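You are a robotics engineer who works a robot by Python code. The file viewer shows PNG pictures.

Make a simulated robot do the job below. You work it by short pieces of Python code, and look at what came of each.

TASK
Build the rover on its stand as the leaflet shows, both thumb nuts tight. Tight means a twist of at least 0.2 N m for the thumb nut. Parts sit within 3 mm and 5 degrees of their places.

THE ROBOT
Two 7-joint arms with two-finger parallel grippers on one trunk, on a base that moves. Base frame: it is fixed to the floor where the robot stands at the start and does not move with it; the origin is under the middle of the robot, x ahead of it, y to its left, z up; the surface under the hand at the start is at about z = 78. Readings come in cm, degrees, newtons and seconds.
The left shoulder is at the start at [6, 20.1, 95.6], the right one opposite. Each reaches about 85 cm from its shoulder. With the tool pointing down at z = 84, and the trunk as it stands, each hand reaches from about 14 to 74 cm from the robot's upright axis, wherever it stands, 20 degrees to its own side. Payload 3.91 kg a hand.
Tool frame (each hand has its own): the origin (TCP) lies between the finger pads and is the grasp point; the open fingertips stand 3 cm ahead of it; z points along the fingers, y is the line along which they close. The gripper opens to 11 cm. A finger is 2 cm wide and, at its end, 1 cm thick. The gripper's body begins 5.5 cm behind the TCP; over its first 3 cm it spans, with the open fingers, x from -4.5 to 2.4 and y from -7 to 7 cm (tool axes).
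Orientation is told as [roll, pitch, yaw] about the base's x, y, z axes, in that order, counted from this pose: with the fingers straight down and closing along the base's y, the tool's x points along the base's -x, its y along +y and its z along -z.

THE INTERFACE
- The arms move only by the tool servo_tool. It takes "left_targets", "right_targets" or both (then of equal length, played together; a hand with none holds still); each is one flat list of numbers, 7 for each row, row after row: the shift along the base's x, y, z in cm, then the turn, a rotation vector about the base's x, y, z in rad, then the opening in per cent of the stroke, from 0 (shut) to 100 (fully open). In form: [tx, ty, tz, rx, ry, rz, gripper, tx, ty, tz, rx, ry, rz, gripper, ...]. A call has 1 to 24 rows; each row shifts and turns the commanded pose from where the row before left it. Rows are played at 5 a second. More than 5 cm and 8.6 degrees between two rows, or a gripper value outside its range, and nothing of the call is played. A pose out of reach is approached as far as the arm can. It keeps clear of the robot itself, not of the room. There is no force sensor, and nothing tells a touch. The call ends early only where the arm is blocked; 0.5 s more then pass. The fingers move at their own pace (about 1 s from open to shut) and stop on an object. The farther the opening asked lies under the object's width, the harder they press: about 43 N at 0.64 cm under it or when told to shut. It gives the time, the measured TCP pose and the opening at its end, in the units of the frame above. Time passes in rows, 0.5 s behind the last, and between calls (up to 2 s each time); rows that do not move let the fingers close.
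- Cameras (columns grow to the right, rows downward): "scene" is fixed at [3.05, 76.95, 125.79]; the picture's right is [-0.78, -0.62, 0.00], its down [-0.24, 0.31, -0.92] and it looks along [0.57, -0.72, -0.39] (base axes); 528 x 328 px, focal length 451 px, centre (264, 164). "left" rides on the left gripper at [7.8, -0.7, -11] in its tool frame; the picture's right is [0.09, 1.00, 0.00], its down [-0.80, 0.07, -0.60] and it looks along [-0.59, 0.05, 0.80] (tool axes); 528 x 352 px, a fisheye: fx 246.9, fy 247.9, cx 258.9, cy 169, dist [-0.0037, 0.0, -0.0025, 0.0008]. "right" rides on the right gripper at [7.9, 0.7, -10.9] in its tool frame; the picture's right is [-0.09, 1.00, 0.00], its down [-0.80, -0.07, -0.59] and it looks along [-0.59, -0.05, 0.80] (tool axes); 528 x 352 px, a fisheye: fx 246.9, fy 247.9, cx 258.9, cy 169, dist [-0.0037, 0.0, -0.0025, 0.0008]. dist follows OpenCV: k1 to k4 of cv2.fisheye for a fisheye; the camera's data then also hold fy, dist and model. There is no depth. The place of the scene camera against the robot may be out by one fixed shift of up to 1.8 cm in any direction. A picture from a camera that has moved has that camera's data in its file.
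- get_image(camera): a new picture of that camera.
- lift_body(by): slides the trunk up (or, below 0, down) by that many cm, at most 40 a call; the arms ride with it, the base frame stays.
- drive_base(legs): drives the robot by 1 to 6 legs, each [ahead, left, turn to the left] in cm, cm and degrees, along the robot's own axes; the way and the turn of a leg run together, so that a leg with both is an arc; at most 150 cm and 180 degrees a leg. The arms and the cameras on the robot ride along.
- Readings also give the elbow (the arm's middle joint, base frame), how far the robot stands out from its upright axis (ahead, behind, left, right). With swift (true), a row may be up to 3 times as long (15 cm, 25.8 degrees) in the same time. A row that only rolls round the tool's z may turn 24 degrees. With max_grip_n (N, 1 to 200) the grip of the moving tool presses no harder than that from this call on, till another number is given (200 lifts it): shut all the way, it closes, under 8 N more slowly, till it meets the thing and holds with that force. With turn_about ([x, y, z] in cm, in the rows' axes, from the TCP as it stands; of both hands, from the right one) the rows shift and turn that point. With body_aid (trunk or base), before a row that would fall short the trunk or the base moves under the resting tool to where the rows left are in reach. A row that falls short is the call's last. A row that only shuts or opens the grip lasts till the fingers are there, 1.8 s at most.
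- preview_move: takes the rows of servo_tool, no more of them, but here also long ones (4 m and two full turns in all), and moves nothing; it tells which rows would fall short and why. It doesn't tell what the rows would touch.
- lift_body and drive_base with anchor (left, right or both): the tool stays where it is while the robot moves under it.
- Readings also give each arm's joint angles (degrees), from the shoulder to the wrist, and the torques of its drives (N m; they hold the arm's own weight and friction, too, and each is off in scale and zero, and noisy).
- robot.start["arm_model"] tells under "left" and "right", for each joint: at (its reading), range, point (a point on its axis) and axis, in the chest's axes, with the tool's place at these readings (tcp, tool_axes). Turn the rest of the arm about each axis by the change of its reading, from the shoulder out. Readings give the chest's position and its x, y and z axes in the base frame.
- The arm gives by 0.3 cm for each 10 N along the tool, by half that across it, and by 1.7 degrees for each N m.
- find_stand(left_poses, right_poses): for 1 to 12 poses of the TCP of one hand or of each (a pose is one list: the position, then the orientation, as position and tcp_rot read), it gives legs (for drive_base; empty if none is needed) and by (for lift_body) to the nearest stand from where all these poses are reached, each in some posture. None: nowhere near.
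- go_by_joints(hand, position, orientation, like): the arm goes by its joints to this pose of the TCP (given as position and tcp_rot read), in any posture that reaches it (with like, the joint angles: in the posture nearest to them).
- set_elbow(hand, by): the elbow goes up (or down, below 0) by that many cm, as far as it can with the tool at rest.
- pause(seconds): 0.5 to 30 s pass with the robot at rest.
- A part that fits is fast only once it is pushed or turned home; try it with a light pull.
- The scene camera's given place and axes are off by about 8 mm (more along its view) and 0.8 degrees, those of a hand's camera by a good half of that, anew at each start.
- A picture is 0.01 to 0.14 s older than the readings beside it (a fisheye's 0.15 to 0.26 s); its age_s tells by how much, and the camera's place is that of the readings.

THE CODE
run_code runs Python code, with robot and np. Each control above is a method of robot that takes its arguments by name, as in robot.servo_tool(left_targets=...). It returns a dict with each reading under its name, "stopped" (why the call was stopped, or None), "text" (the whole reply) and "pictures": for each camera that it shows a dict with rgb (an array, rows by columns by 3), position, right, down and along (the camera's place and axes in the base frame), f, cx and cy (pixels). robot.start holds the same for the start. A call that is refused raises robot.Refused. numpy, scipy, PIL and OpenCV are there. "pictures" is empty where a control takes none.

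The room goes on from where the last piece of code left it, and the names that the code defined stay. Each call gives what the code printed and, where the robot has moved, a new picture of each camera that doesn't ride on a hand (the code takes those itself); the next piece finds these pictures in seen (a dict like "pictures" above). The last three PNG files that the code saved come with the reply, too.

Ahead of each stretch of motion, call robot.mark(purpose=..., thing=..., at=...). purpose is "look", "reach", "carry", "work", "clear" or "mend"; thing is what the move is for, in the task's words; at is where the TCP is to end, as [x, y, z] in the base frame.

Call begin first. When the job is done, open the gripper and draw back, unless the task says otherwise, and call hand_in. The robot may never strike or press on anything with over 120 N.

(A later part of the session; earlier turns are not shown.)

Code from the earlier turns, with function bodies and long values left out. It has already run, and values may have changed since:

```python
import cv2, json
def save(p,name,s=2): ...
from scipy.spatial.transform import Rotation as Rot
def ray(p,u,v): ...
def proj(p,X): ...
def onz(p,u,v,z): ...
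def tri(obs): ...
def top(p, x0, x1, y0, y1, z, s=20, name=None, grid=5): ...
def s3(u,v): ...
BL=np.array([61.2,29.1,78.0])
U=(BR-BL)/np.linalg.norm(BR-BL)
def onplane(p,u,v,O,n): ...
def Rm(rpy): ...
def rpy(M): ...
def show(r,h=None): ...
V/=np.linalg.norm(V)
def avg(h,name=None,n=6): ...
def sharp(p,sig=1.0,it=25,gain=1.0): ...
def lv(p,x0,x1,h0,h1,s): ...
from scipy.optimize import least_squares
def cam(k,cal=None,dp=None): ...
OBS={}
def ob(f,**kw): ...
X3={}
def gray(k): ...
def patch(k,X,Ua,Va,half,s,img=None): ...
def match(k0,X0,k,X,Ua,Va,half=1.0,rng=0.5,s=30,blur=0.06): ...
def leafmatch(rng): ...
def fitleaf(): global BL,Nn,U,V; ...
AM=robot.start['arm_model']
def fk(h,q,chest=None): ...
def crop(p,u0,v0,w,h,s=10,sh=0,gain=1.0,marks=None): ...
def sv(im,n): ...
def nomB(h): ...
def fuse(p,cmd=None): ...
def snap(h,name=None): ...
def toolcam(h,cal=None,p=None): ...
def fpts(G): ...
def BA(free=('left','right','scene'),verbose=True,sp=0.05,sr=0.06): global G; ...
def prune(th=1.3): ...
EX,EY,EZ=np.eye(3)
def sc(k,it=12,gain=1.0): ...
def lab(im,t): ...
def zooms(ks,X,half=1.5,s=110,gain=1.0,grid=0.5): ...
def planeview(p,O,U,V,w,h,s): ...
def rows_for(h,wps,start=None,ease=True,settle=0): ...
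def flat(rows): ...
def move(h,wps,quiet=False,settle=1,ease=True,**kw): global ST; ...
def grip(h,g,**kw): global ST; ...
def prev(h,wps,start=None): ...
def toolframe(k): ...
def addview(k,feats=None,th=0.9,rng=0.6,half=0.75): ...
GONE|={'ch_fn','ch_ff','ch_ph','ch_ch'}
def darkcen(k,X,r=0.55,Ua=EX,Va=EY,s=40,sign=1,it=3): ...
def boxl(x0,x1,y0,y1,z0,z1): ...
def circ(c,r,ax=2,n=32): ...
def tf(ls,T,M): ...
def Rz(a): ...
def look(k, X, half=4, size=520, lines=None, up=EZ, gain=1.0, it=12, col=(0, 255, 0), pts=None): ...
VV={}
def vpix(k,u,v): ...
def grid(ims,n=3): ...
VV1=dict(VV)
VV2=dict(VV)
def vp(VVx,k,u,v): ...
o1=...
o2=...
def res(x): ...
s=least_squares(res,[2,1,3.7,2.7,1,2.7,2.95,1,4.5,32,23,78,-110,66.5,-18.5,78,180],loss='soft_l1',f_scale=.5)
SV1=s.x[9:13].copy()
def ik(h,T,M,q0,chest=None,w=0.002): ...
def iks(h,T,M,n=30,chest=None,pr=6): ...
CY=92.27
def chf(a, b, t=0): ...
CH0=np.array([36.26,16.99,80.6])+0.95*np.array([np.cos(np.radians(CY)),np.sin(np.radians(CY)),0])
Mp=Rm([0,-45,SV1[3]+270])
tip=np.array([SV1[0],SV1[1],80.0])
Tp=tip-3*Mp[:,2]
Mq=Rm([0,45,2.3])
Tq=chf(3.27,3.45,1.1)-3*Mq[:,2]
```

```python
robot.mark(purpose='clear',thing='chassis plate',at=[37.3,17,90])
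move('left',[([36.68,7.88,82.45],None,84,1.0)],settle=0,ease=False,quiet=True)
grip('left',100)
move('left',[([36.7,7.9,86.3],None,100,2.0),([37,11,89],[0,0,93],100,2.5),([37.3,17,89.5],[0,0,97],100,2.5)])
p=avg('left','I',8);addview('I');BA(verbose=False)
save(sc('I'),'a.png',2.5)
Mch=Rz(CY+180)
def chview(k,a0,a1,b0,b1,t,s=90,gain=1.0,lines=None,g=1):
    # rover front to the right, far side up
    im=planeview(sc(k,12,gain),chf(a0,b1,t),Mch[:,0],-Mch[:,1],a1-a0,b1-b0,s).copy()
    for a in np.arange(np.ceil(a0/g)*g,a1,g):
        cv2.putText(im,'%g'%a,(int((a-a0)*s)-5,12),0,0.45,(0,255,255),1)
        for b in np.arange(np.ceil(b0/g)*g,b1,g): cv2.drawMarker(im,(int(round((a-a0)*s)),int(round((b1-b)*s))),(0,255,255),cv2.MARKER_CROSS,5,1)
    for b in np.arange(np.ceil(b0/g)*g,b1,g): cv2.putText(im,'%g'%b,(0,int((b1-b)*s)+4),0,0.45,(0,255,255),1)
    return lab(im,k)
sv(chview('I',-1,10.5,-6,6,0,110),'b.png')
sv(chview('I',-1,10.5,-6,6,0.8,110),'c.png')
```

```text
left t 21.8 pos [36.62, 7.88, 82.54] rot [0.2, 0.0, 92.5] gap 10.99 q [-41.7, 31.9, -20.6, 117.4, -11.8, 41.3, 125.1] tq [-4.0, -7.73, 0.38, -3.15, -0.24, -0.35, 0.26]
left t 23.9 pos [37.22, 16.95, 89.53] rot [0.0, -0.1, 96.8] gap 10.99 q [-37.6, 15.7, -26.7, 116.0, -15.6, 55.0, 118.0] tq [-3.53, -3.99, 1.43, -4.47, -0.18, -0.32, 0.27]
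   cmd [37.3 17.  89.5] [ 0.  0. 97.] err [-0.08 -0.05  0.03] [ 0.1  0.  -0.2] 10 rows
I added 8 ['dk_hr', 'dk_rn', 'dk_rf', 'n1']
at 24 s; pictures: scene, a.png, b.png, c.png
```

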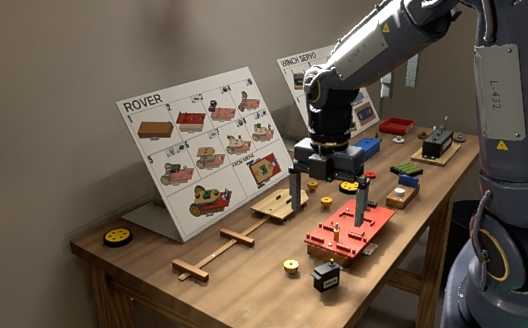

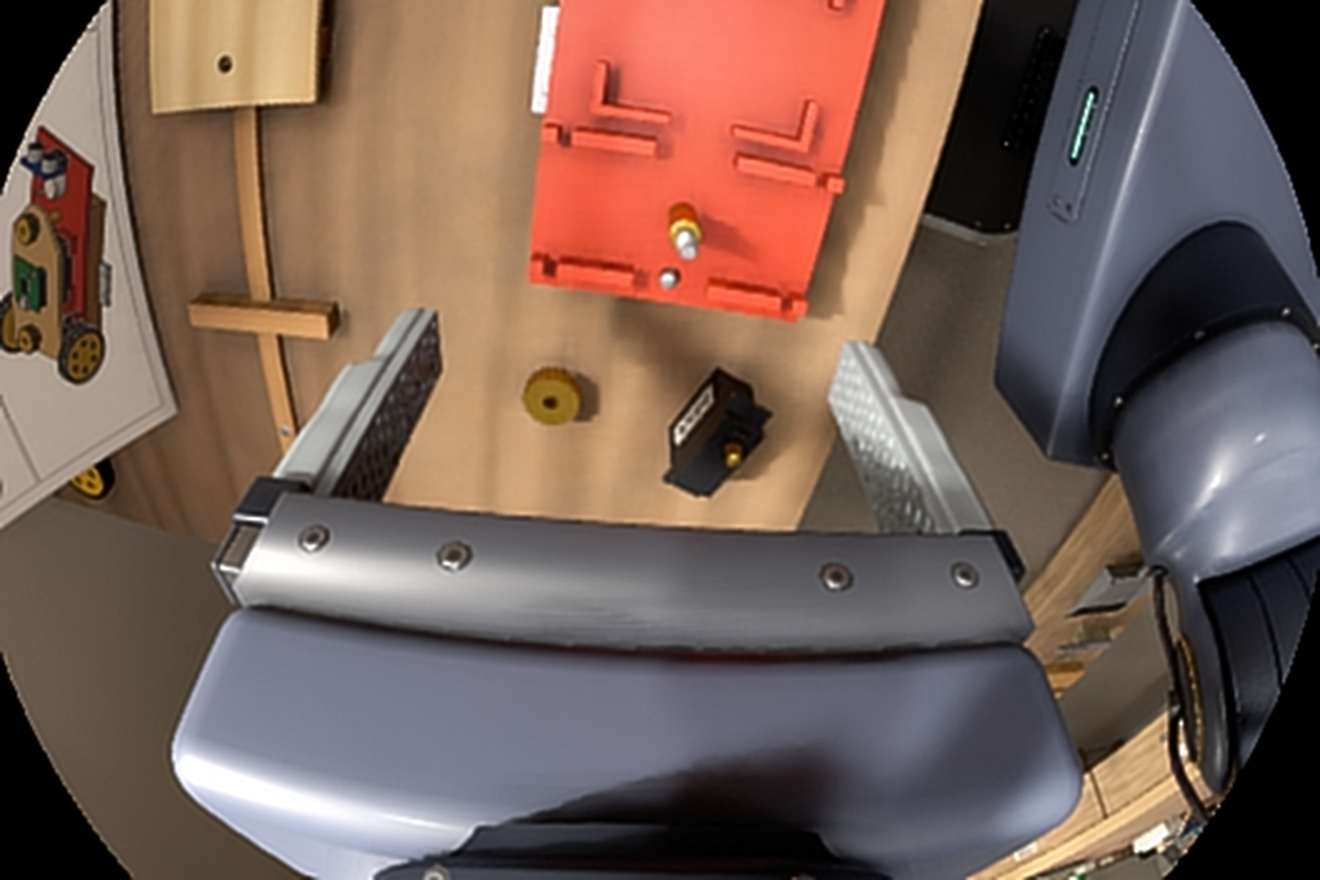

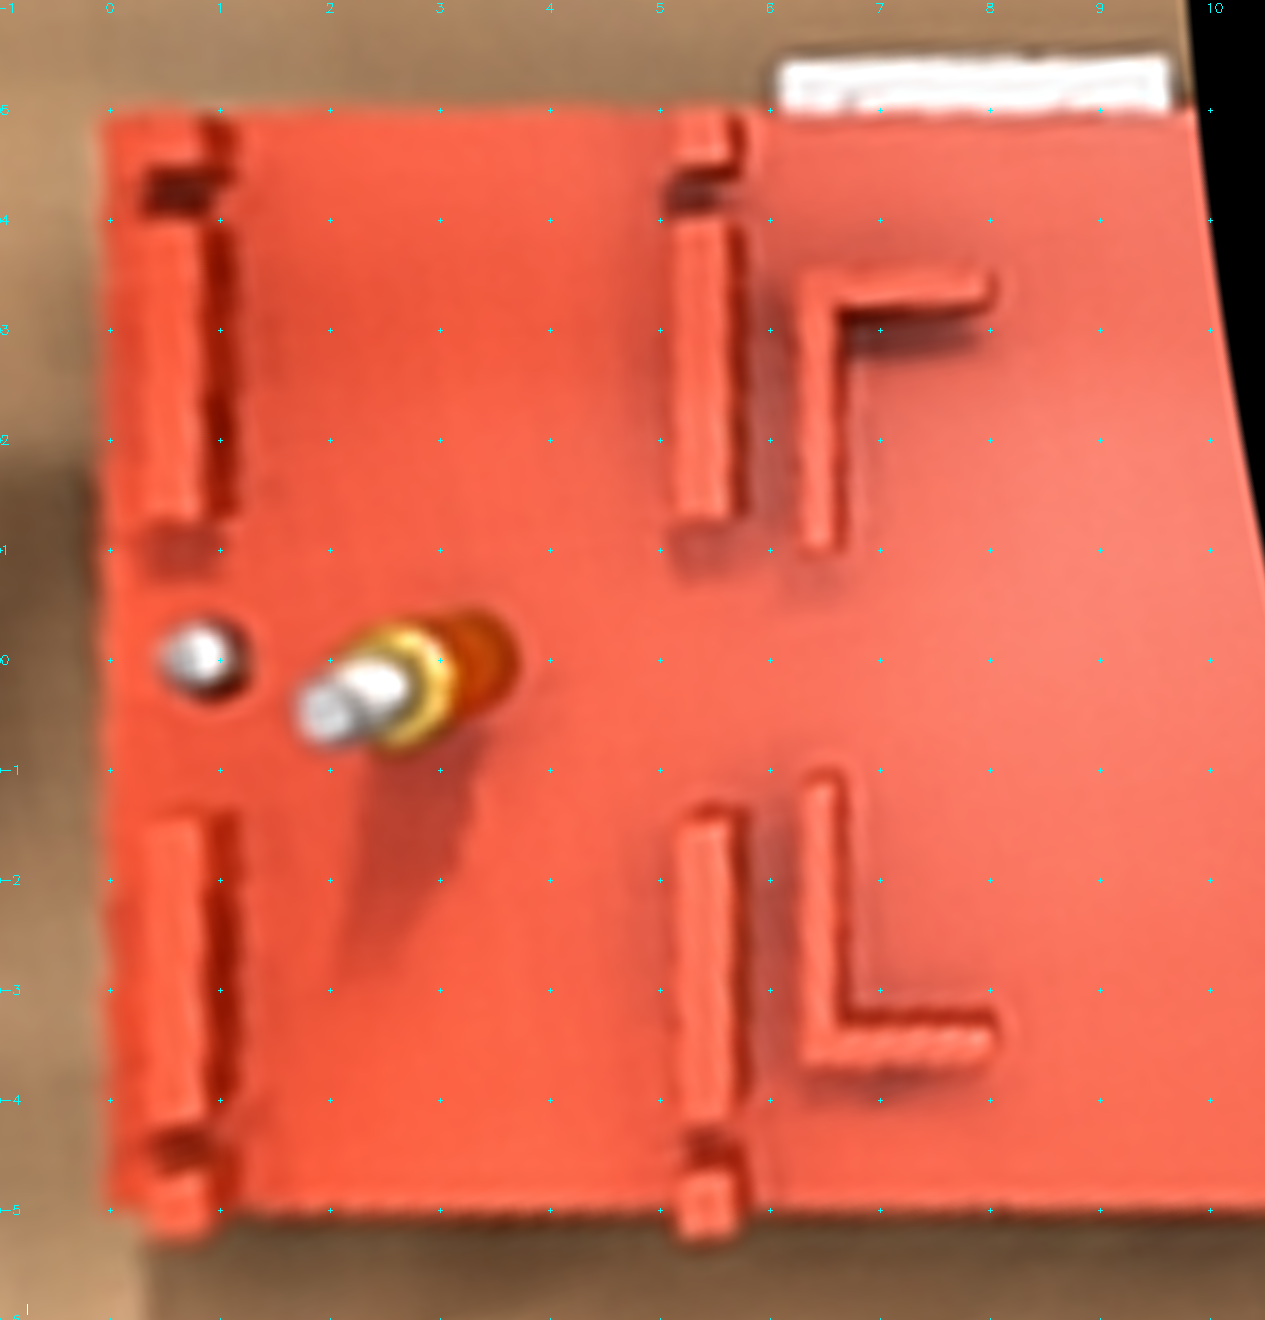

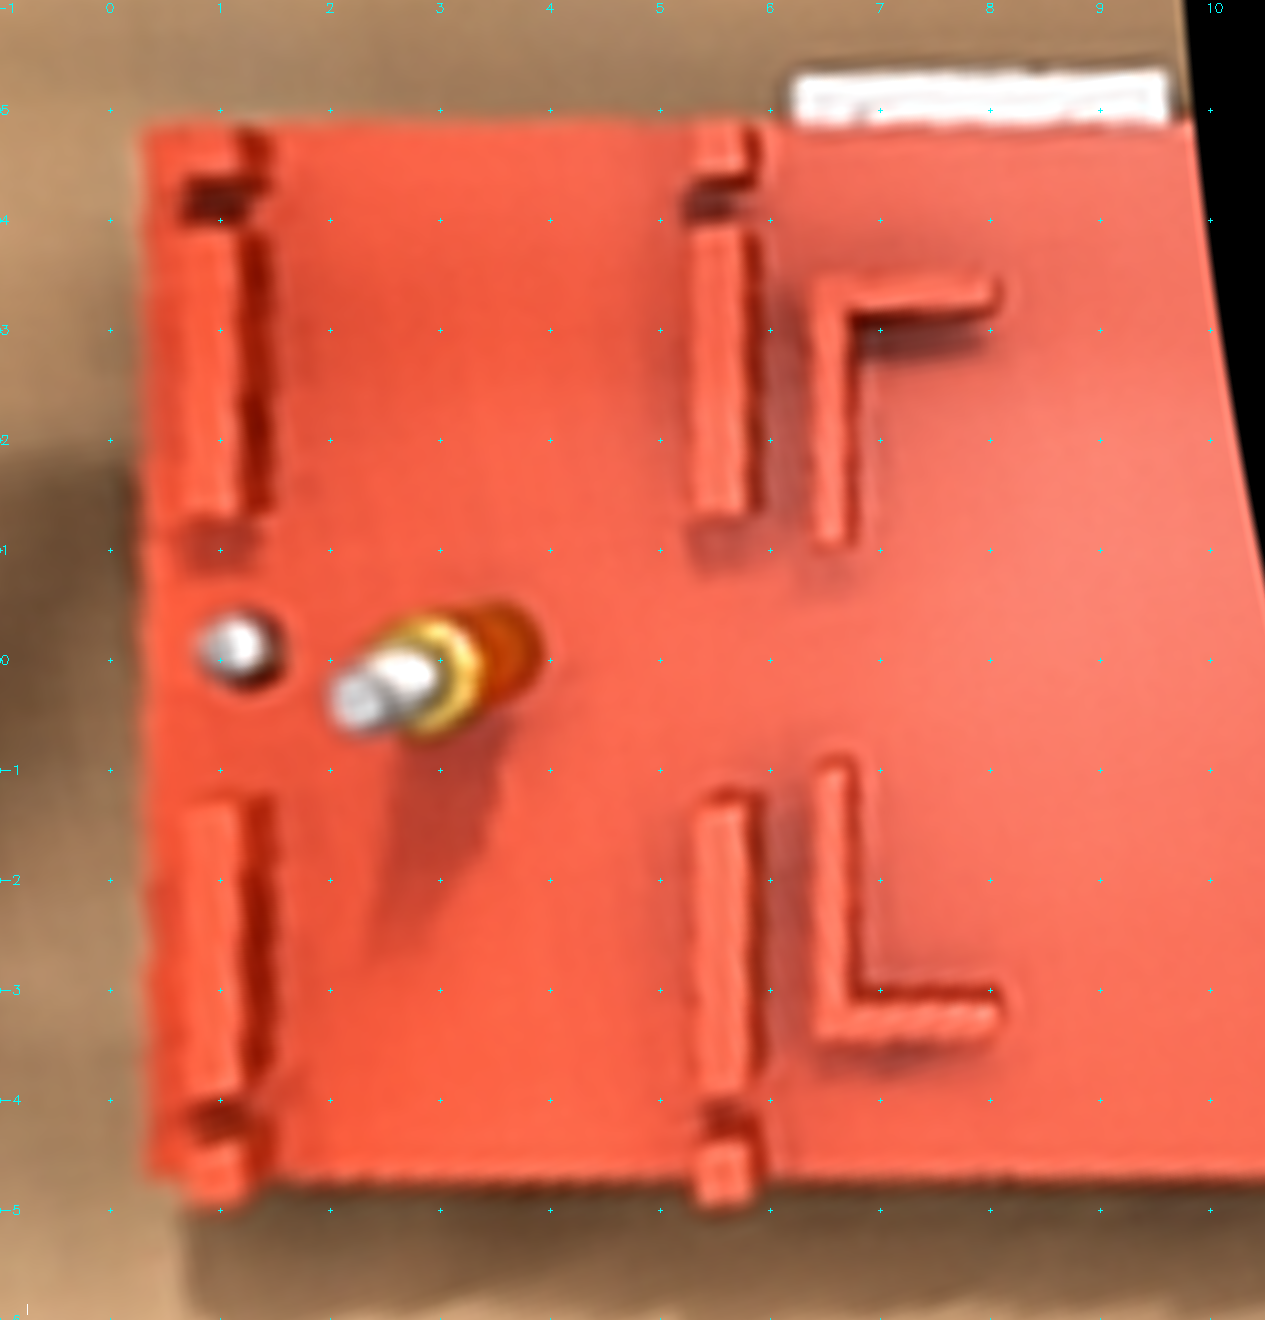

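```python
ZT=77.88
def servo_lines():
    return boxl(-2,2,-1,1,0,3.7)+boxl(-2.7,2.7,-1,1,2.75,3.0)+circ([1.03,0,4.75],0.3)+circ([1.03,0,3.9],0.6)
S1T=np.array([SV1[0],SV1[1],ZT]);S1M=Rz(SV1[3])
sv(grid([look(k,S1T+[0,0,2.2],4,lines=tf(servo_lines(),S1T,S1M),gain=1.5) for k in ['scene1','right0','I','C','D','A']]),'a.png')
Mp=Rm([0,-45,SV1[3]+270]);tip=S1T+S1M@np.array([0,0.23,2.2]);Tp=tip-3*Mp[:,2]
pre=Tp-4.5*Mp[:,2]
mid=Rot.from_rotvec([0,0,0]).as_matrix()
prev('left',[([38.5,20.5,88.5],[0,-22,130],62),(pre,Mp,62),(Tp,Mp,62),(Tp+[0,0,7],Mp,62),([38,20,90],[0,0,85],62),([42,15,88],[0,45,2.3],62),([41.9,14.9,83.8],None,62)])
```

```text
every row is in reach
at 24 s; pictures: scene, a.png
```

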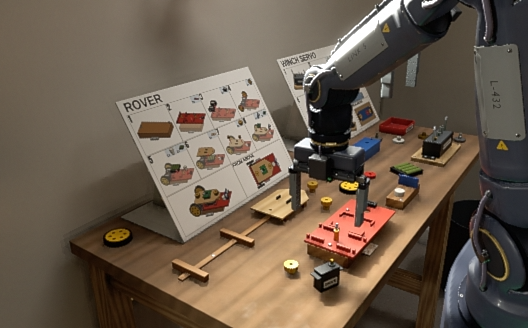

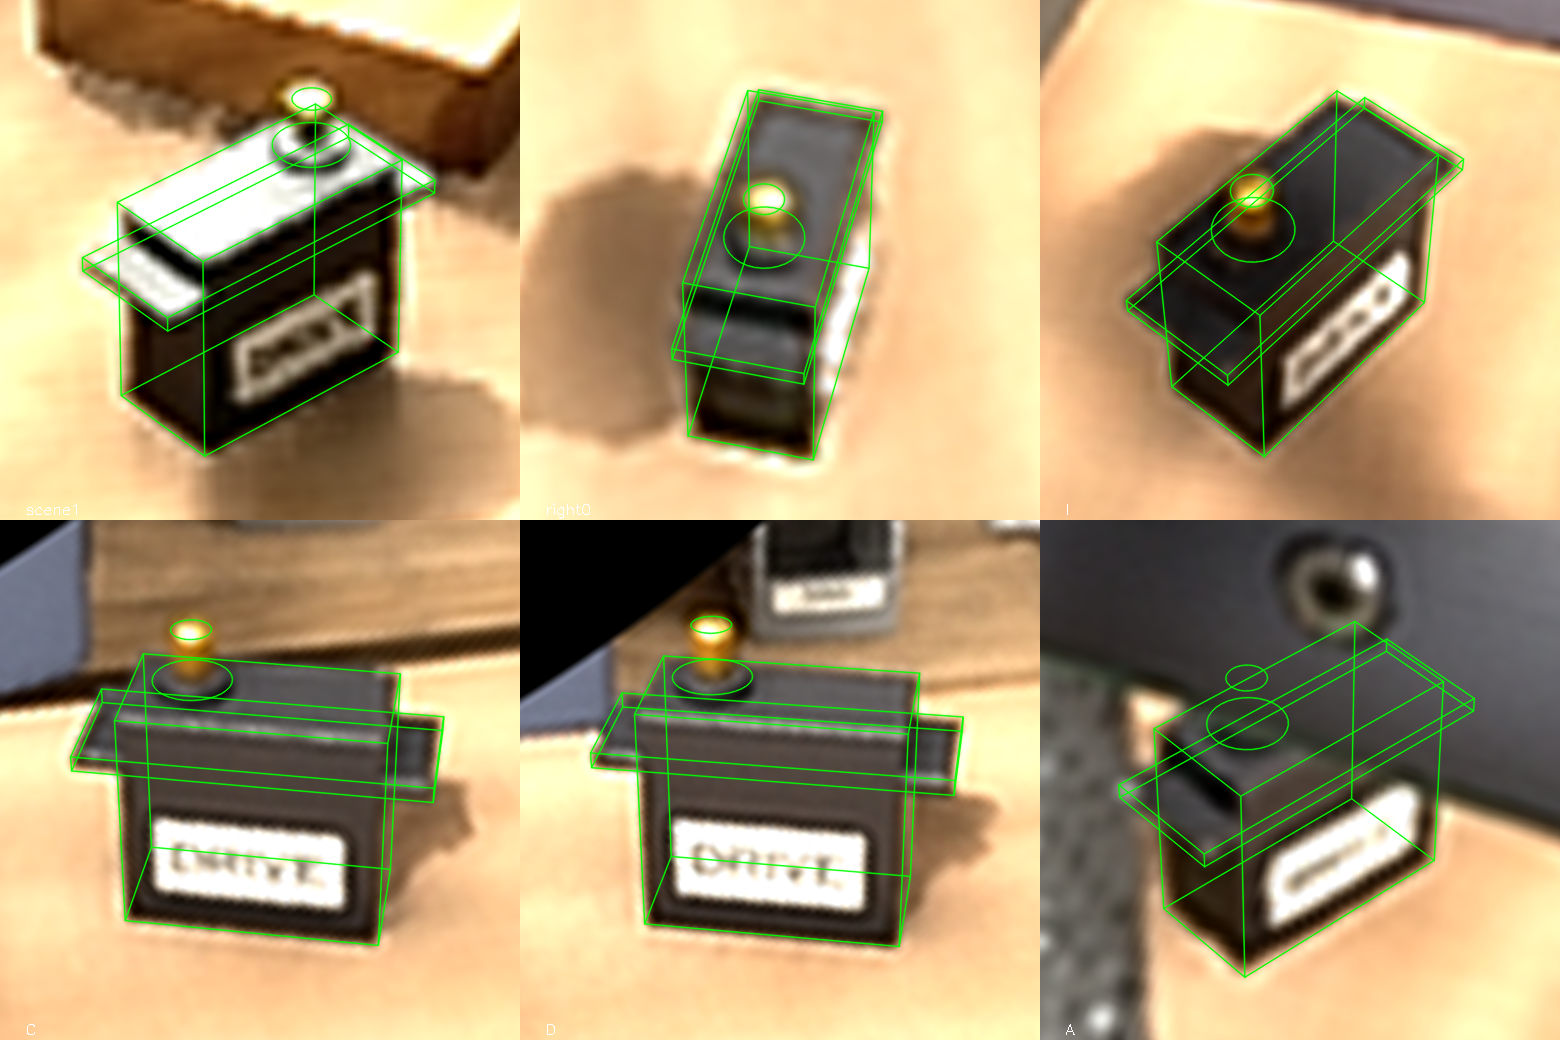

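```python
robot.mark(purpose='reach',thing='drive servo',at=Tp.tolist())
move('left',[([38.3,20.5,88.5],[0,-22,130],62,3,7),(pre,Mp,62,3,7)])
p=avg('left','J',6);addview('J');BA(verbose=False)
save(sc('J'),'a.png',2.5)
sv(look('J',S1T+[0,0,2.2],4,900,lines=tf(servo_lines(),S1T,S1M),gain=1.5),'b.png')
```

```text
left t 27.4 pos [37.93, 22.08, 85.45] rot [0.2, -45.1, 160.4] gap 6.79 q [-31.8, 50.4, -40.8, 90.6, -4.4, 90.7, 160.7] tq [-5.16, -11.22, -1.16, -3.65, -0.43, 0.38, 0.19]
   cmd [37.95 22.18 85.38] [  0.  -45.  160.5] err [-0.02 -0.1   0.07] [-0.1  0.1  0. ] 15 rows
J added 1 ['n1']
at 27 s; pictures: scene, a.png, b.png
```

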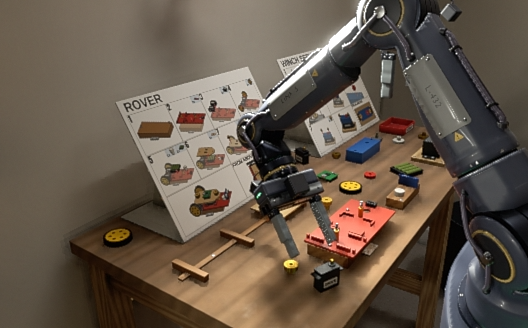

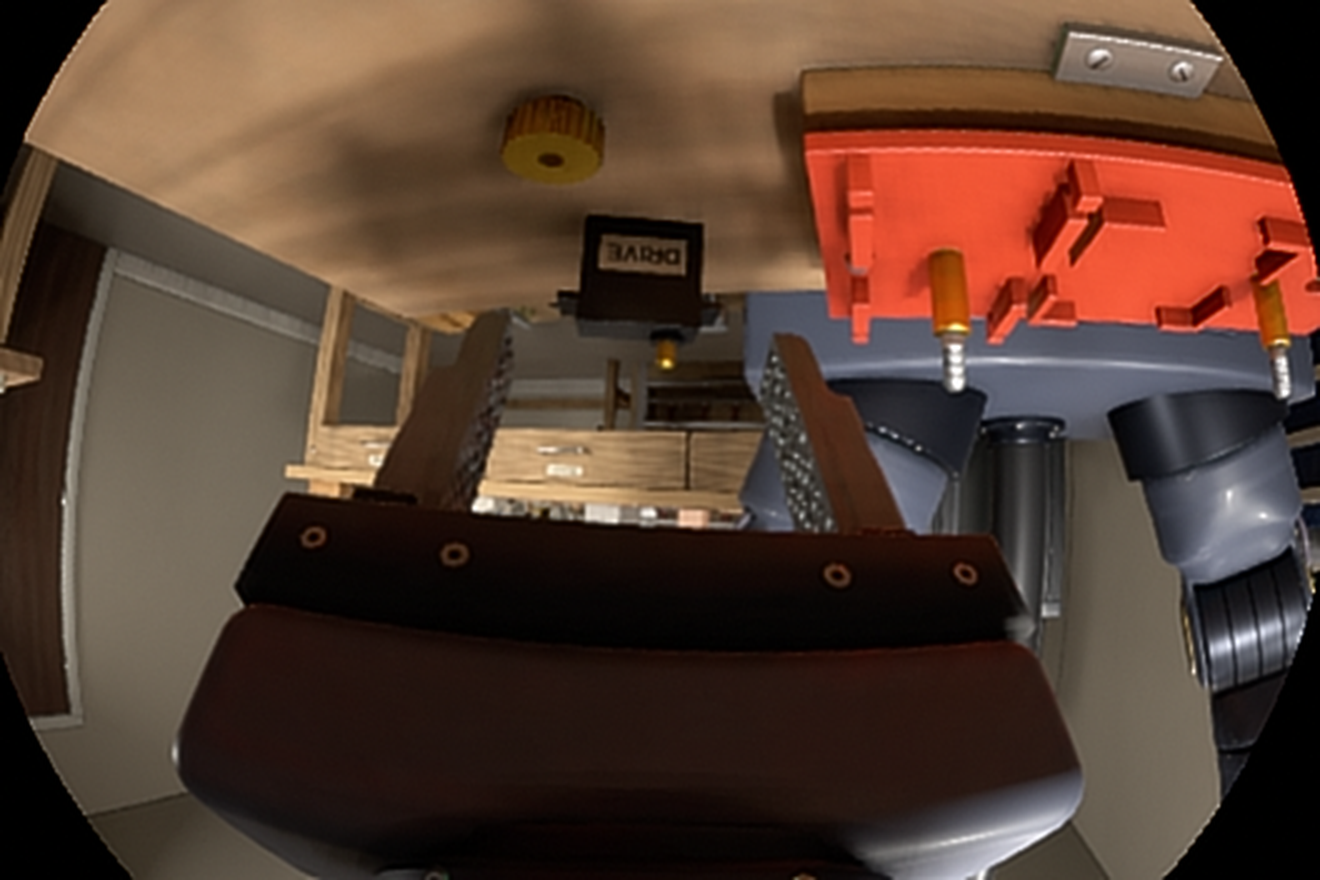

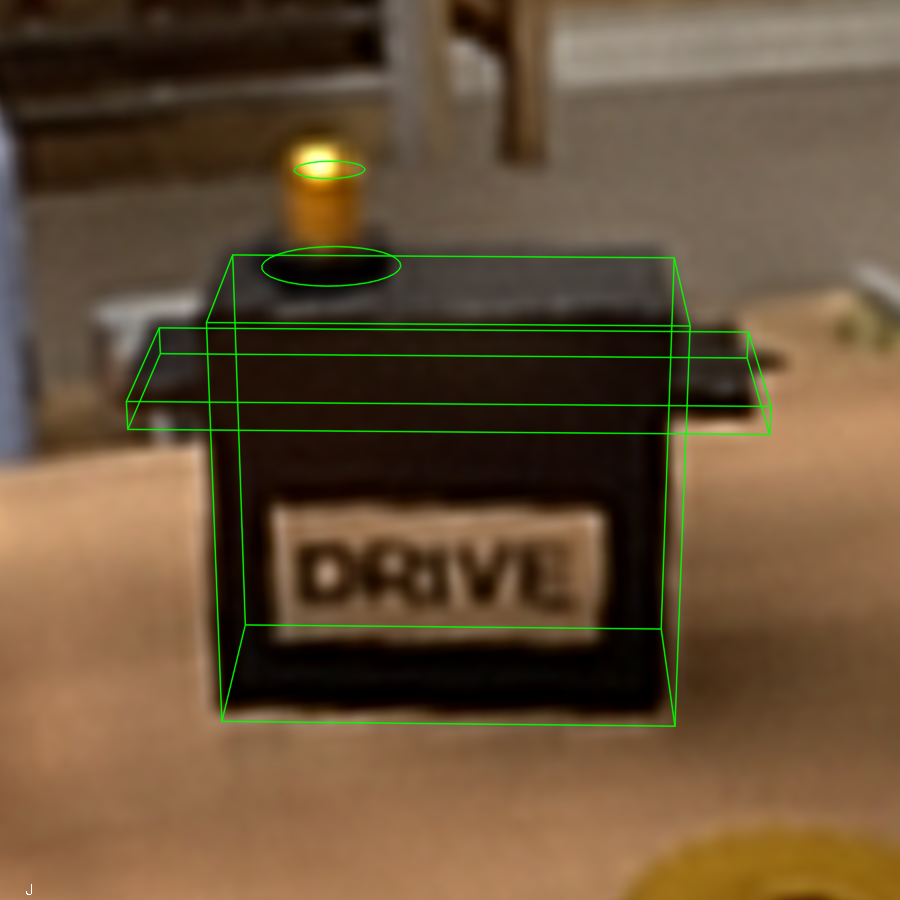

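```python
def s25(u,v): return np.array([(u+.5)/2.5-.5,(v+.5)/2.5-.5])
st,e=tri([(cam('I'),*s25(686,249)),(cam('J'),*s25(954,385))]);print('stud tip',st,e,'in tool',Mp.T@(st-Tp),Mch.T@(st-CH0))
ims=[];VVs={}
items=[('J',chf(0,5)),('I',chf(0,5)),('J',chf(5.55,4.65,.8)),('I',chf(5.55,4.65,.8)),('J',[42.6,9.9,78.3]),('A',[42.6,9.9,78.3])]
for i,(k,X) in enumerate(items):
    ims.append(look(k,X,1.6,520,gain=1.2));VVs[i]=dict(VV)
sv(grid([ims[i] for i in [0,2,4,1,3,5]]),'a.png')
```

```text
stud tip [36.42315063 14.58517369 84.25032053] [[-0.0, -0.0], [-0.0, 0.0]] in tool [ 1.57678612  7.66890994 -4.47450997] [3.35940134 0.06777077 3.65032053]
at 27 s; pictures: a.png
```

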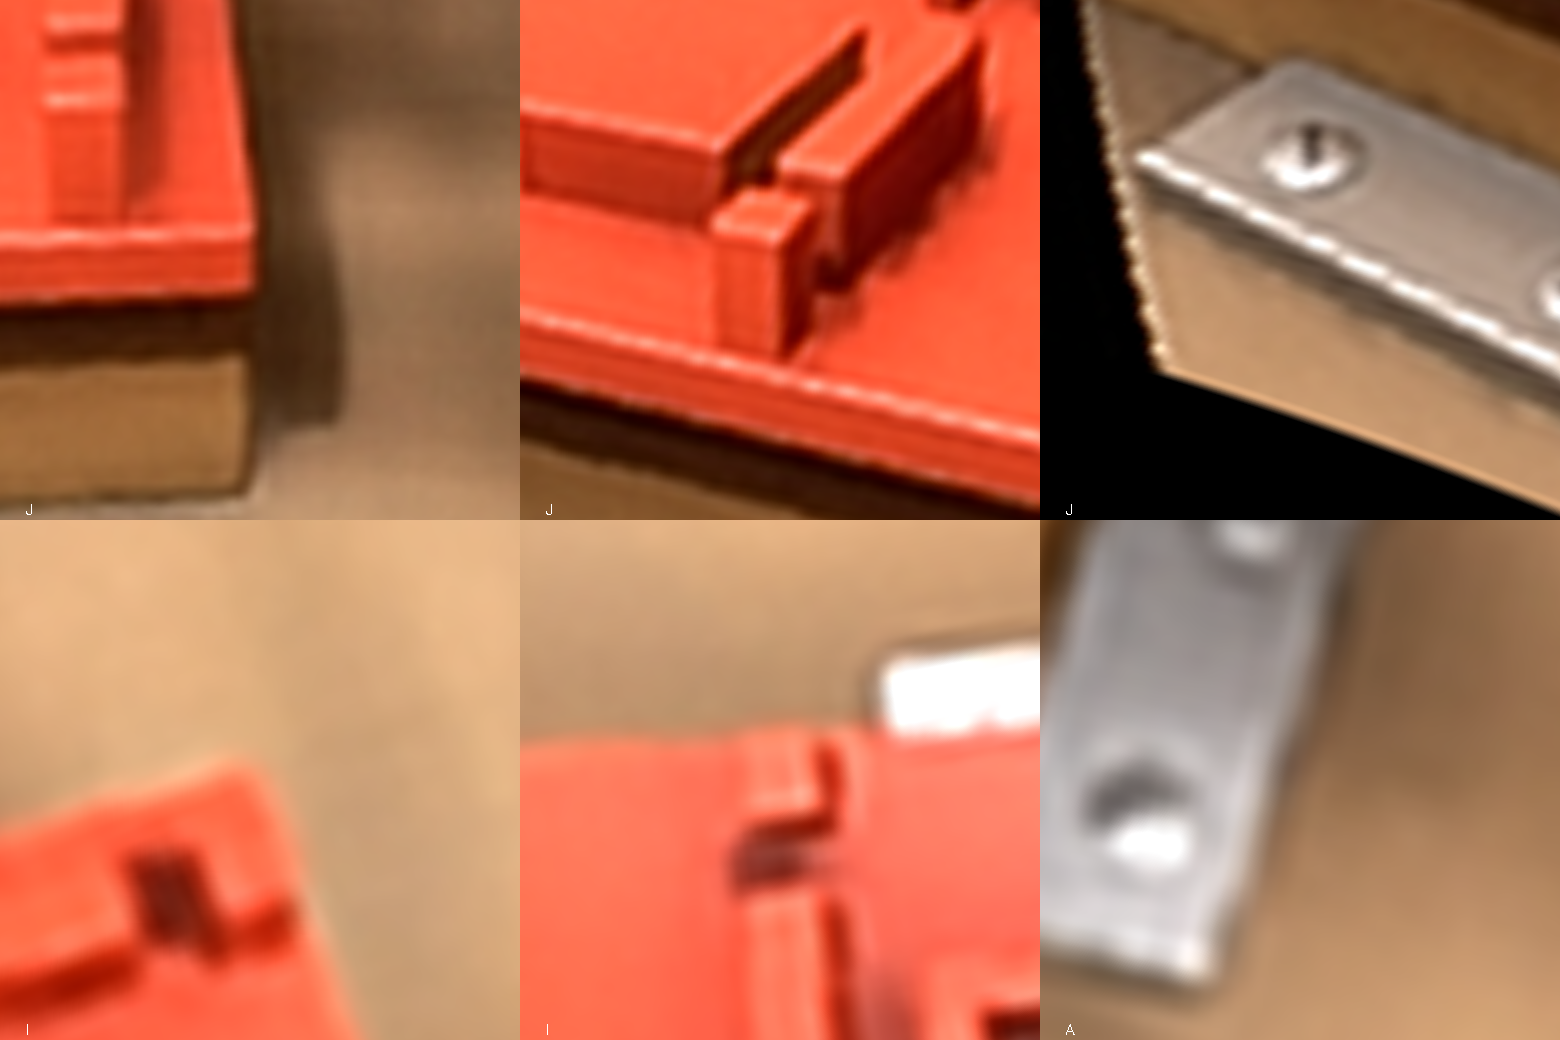

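```python
def addo(f,k,uv): OBS.setdefault(f,{})[k]=np.array(uv)
addo('c2_rf','J',vp(VVs[0],'J',252,235));addo('c2_rf','I',vp(VVs[1],'I',243,758))
addo('c2_post','J',vp(VVs[2],'J',764,215));addo('c2_post','I',vp(VVs[3],'I',780,770))
addo('brs','J',vp(VVs[4],'J',1312,160));addo('brs','A',vp(VVs[5],'A',1140,808))
addo('brc','J',vp(VVs[4],'J',1133,160));addo('brc','A',vp(VVs[5],'A',1213,988))
addo('stud_r','I',s25(686,249));addo('stud_r','J',s25(954,385))
GONE|={'stud_r','c2_post'}
BA()
for f in ['c2_rf','c2_post','brs','brc','stud_r','n1']: print(f,np.round(X3[f],2),np.round(Mch.T@(X3[f]-CH0),2))
TH,MH=toolframe('H');TD,MD=toolframe('D');print(TH,TD)
S1T=np.array([SV1[0],SV1[1],78.0])
sv(grid([look(k,S1T+[0,0,2.2],3.5,lines=tf(servo_lines(),S1T,S1M),gain=1.3) for k in ['J','I','D']]),'a.png')
```

```text
left [ 0.175 -0.172 -0.631 -0.105  0.135  0.195] +- [0.02 0.05 0.05 0.09 0.07 0.05]
right [ 0.118  0.691 -0.067  0.164  0.279  0.098] +- [0.03 0.05 0.06 0.11 0.09 0.06]
scene [ 0.05   0.337 -2.012  0.363 -0.46   0.698] +- [0.21 0.2  0.15 0.12 0.13 0.11]
G [ 0.97  2.97  2.26  4.6   2.53 -6.32  5.54] [np.float64(0.23), np.float64(0.65)]
left0 43 rms 0.23 max 1.04 [ 0.02 -0.01 -0.   -0.02  0.    0.05]
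A 37 rms 0.16 max 0.50 [-0.04 -0.04 -0.05  0.43  0.1  -0.68]
right0 10 rms 0.25 max 0.69 [ 0.01 -0.01 -0.05 -0.04 -0.    0.01]
scene1 46 rms 0.16 max 0.62 [0. 0. 0. 0. 0. 0.]
B2 14 rms 0.13 max 0.37 [0.   0.04 0.01 0.   0.03 0.  ]
leaf2 38 rms 0.11 max 0.44 [-0.07  0.17 -0.11 -0.07  0.   -0.06]
C 6 rms 0.10 max 0.18 [-0.03 -0.03  0.02 -0.    0.01 -0.03]
E 8 rms 0.09 max 0.15 [ 0.08 -0.05 -0.03 -0.04 -0.   -0.04]
F 7 rms 0.13 max 0.29 [-0.01 -0.03  0.04  0.02 -0.03  0.02]
G 7 rms 0.11 max 0.29 [-0.05  0.05  0.01  0.03 -0.    0.03]
H 7 rms 0.11 max 0.29 [-0.06  0.06  0.    0.03  0.    0.03]
I 11 rms 0.27 max 1.00 [ 0.01 -0.05  0.04 -0.03 -0.01 -0.02]
D 3 rms 0.16 max 0.31 [ 0.03 -0.01 -0.   -0.    0.   -0.04]
J 6 rms 0.14 max 0.26 [ 0.03  0.06 -0.04  0.01 -0.02 -0.01]
leaf1 22 rms 0.08 max 0.33 [ 0.03  0.02 -0.12  0.04  0.32 -0.03]
c2_rf [41.15 18.13 80.74] [0.   4.93 0.14]
c2_post [41.11 12.52 81.68] [5.6  4.67 1.08]
brs [41.79  9.34 78.33] [ 8.81  5.22 -2.27]
brc [42.56  8.45 78.3 ] [ 9.73  5.96 -2.3 ]
stud_r [36.42 14.61 84.22] [3.34 0.07 3.62]
n1 [39.83 24.12 79.38] [-6.03  3.85 -1.22]
[36.73664815  7.83464747 82.63045424] [53.9249824  28.11592298 81.6515047 ]
at 27 s; pictures: a.png
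```

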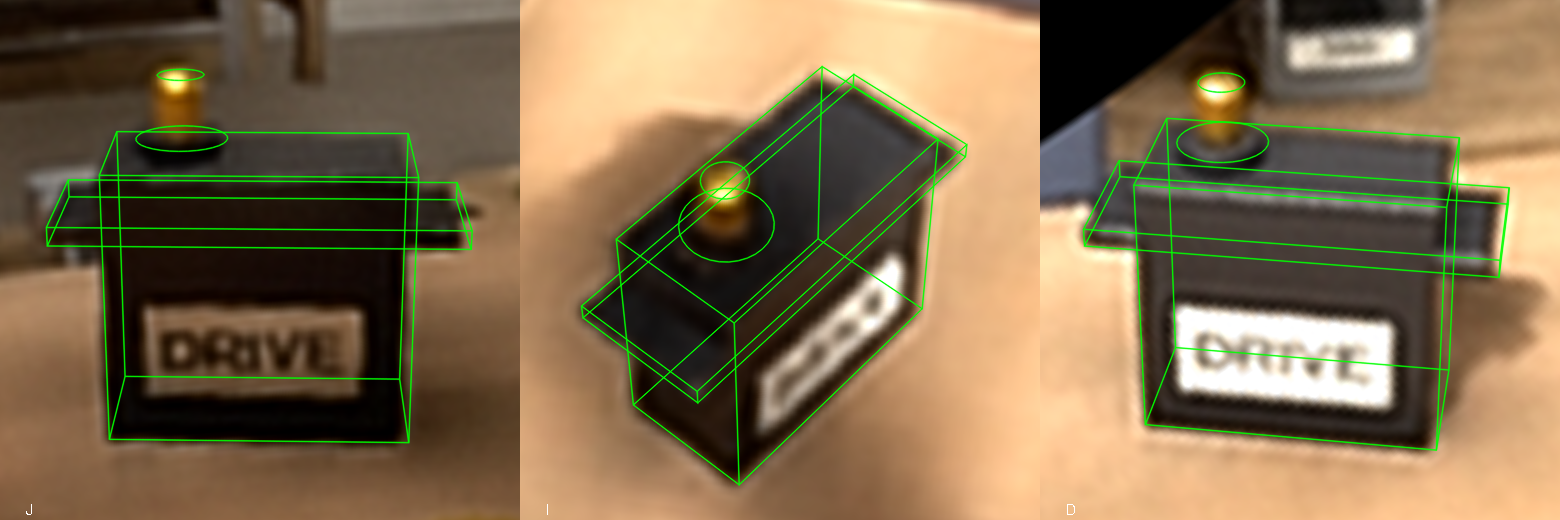

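```python
ZT=78.0;CH0[2]=80.7
tip=S1T+S1M@np.array([0.03,0.25,2.2]);Tp=tip-3*Mp[:,2]
move('left',[(Tp-[0,0,0.05],Mp,62,1.5)],settle=0)
grip('left',35)
p=avg('left','K',6)
save(sc('K'),'a.png',2.5)
sv(look('K',S1T+[0,0,2.2],4,900,lines=tf(servo_lines(),S1T,S1M),gain=1.5),'b.png')
```

```text
left t 28.8 pos [34.9, 23.21, 82.33] rot [0.2, -45.2, 160.2] gap 6.79 q [-33.3, 52.1, -44.3, 98.4, -2.6, 82.4, 158.4] tq [-5.02, -11.48, -1.55, -2.41, -0.5, 0.43, 0.25]
   cmd [34.95 23.21 82.27] [  0.  -45.  160.5] err [-0.05  0.    0.06] [-0.1  0.2 -0.2] 6 rows
left t 29.8 pos [35.05, 23.02, 82.37] rot [0.2, -45.2, 160.2] gap 5.29 q [-33.4, 52.0, -44.2, 98.3, -2.5, 82.6, 158.5] tq [-4.91, -10.66, -1.68, -2.64, -0.44, 0.49, 0.22]
at 30 s; pictures: scene, a.png, b.png
```

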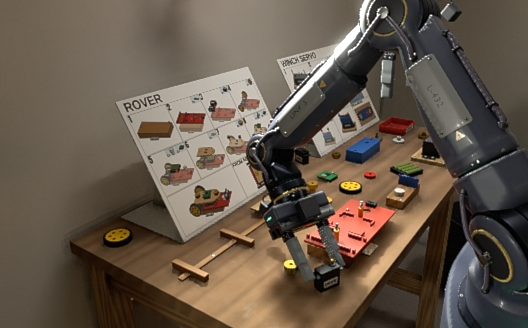

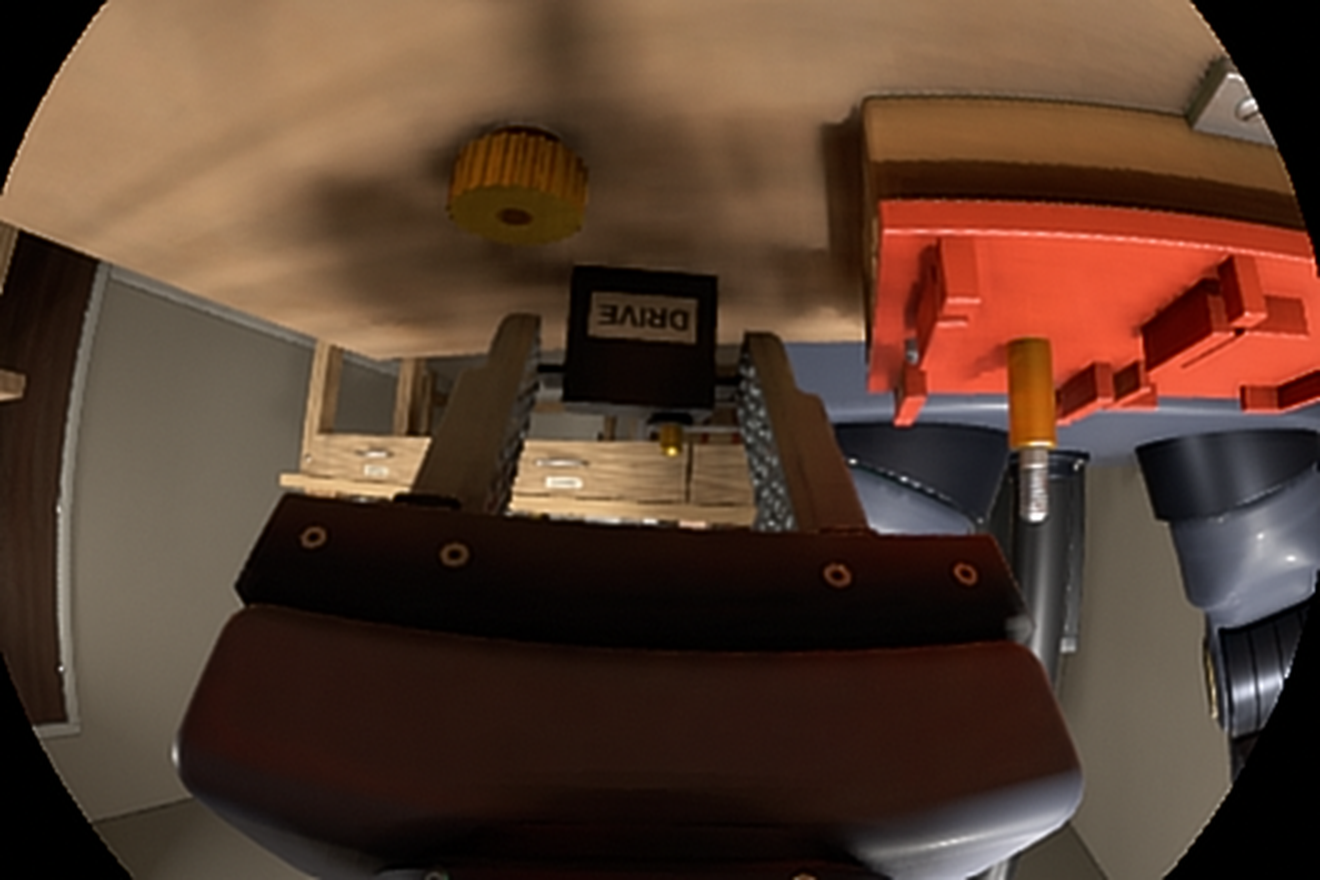

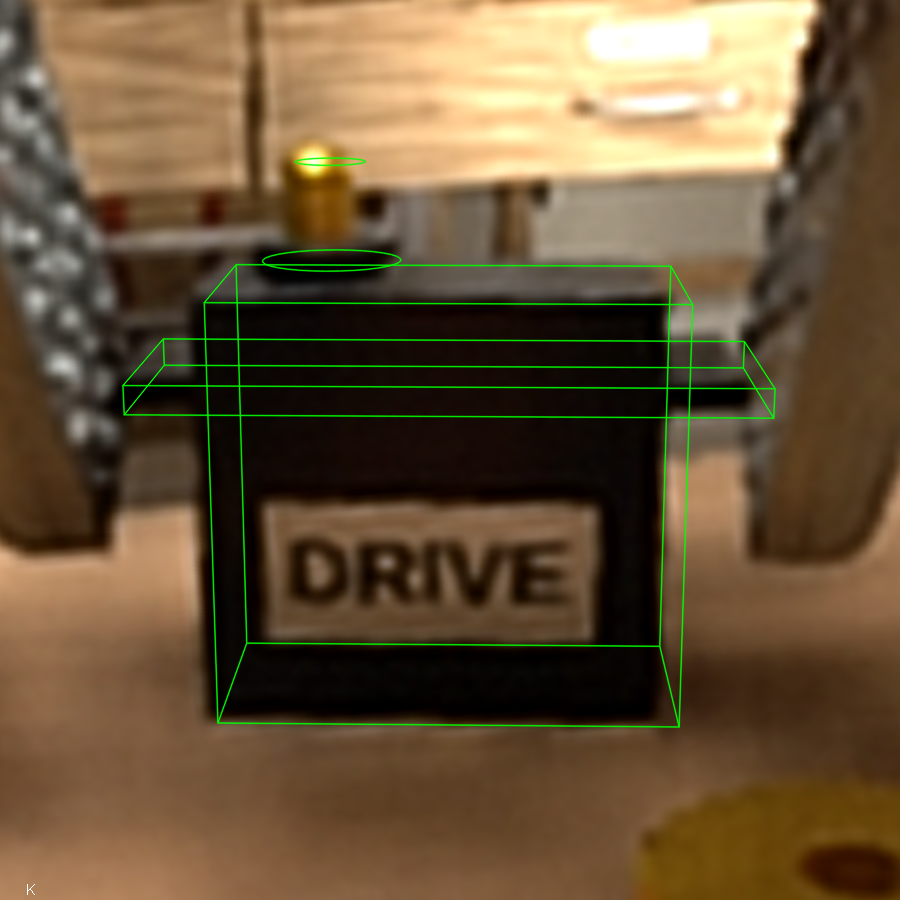

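```python
def frame(z,xhint):
    z=np.array(z,float);z/=np.linalg.norm(z);x=np.array(xhint,float);x-=z*(x@z);x/=np.linalg.norm(x);return np.stack([x,np.cross(z,x),z],1)
TK,MK=toolframe('K')
Rst=Rm([0,-45.15,SV1[3]+270]).T@S1M; tst=MK.T@(S1T-TK);print(tst);tst[1]=0
fA,lA=Mch[:,0],Mch[:,1]
Mfar=np.stack([-fA,EZ,lA],1);Ofar=chf(3.25,4.16-2.875,1.0)
Mq=Mfar@Rst.T;Tq=Ofar-Mq@tst;print(Tq,rpy(Mq))
Mm=frame(Mp[:,2]+Mq[:,2],[0,-1,0])
wps=[(Tp+[0.5,0,4.5],Mp,None,2.2),([38.5,20,90.5],Mm,None,3,8.3),(Tq+[0,0,4.5],Mq,None,3,8.3),(Tq+[0,0,1.45],Mq,None,1.3)]
prev('left',wps)
robot.mark(purpose='carry',thing='drive servo',at=Tq.tolist())
move('left',wps)
p=avg('left','L',6)
def chassis_lines():
    ls=boxl(0,20,-5,5,-.4,0)
    for a0 in (0.7,5.3):
        for s_ in (1,-1): ls+=boxl(a0,a0+.5,1.27*s_,3.96*s_,0,.85)+boxl(a0,a0+.5,4.36*s_,4.9*s_,0,.85)
    return ls
save(sc('L'),'a.png',2.5)
TL_,ML_=toolframe('L')
sv(look('L',chf(3.25,3.5,1.5),4.5,1100,lines=tf(chassis_lines(),CH0,Mch)+tf(servo_lines(),TL_+ML_@tst,ML_@Rst),up=EX,gain=1.2),'b.png')
```

```text
[ 1.28245238 -0.15868525  4.82924005]
[41.94674383 14.91361462 84.21926298] [9.93923338e-16 4.48500000e+01 2.27000000e+00]
every row is in reach
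left t 36.0 pos [42.03, 14.91, 85.67] rot [-0.1, 44.7, 1.8] gap 5.29 q [-6.3, 49.8, 1.2, 77.6, -8.4, 99.5, 19.8] tq [-5.8, -13.99, 2.21, -3.3, 0.15, 0.51, 0.25]
   cmd [41.95 14.91 85.67] [ 0.  44.9  2.3] err [ 0.08 -0.    0.  ] [-0.1 -0.2 -0.4] 28 rows
at 36 s; pictures: scene, a.png, b.png
```

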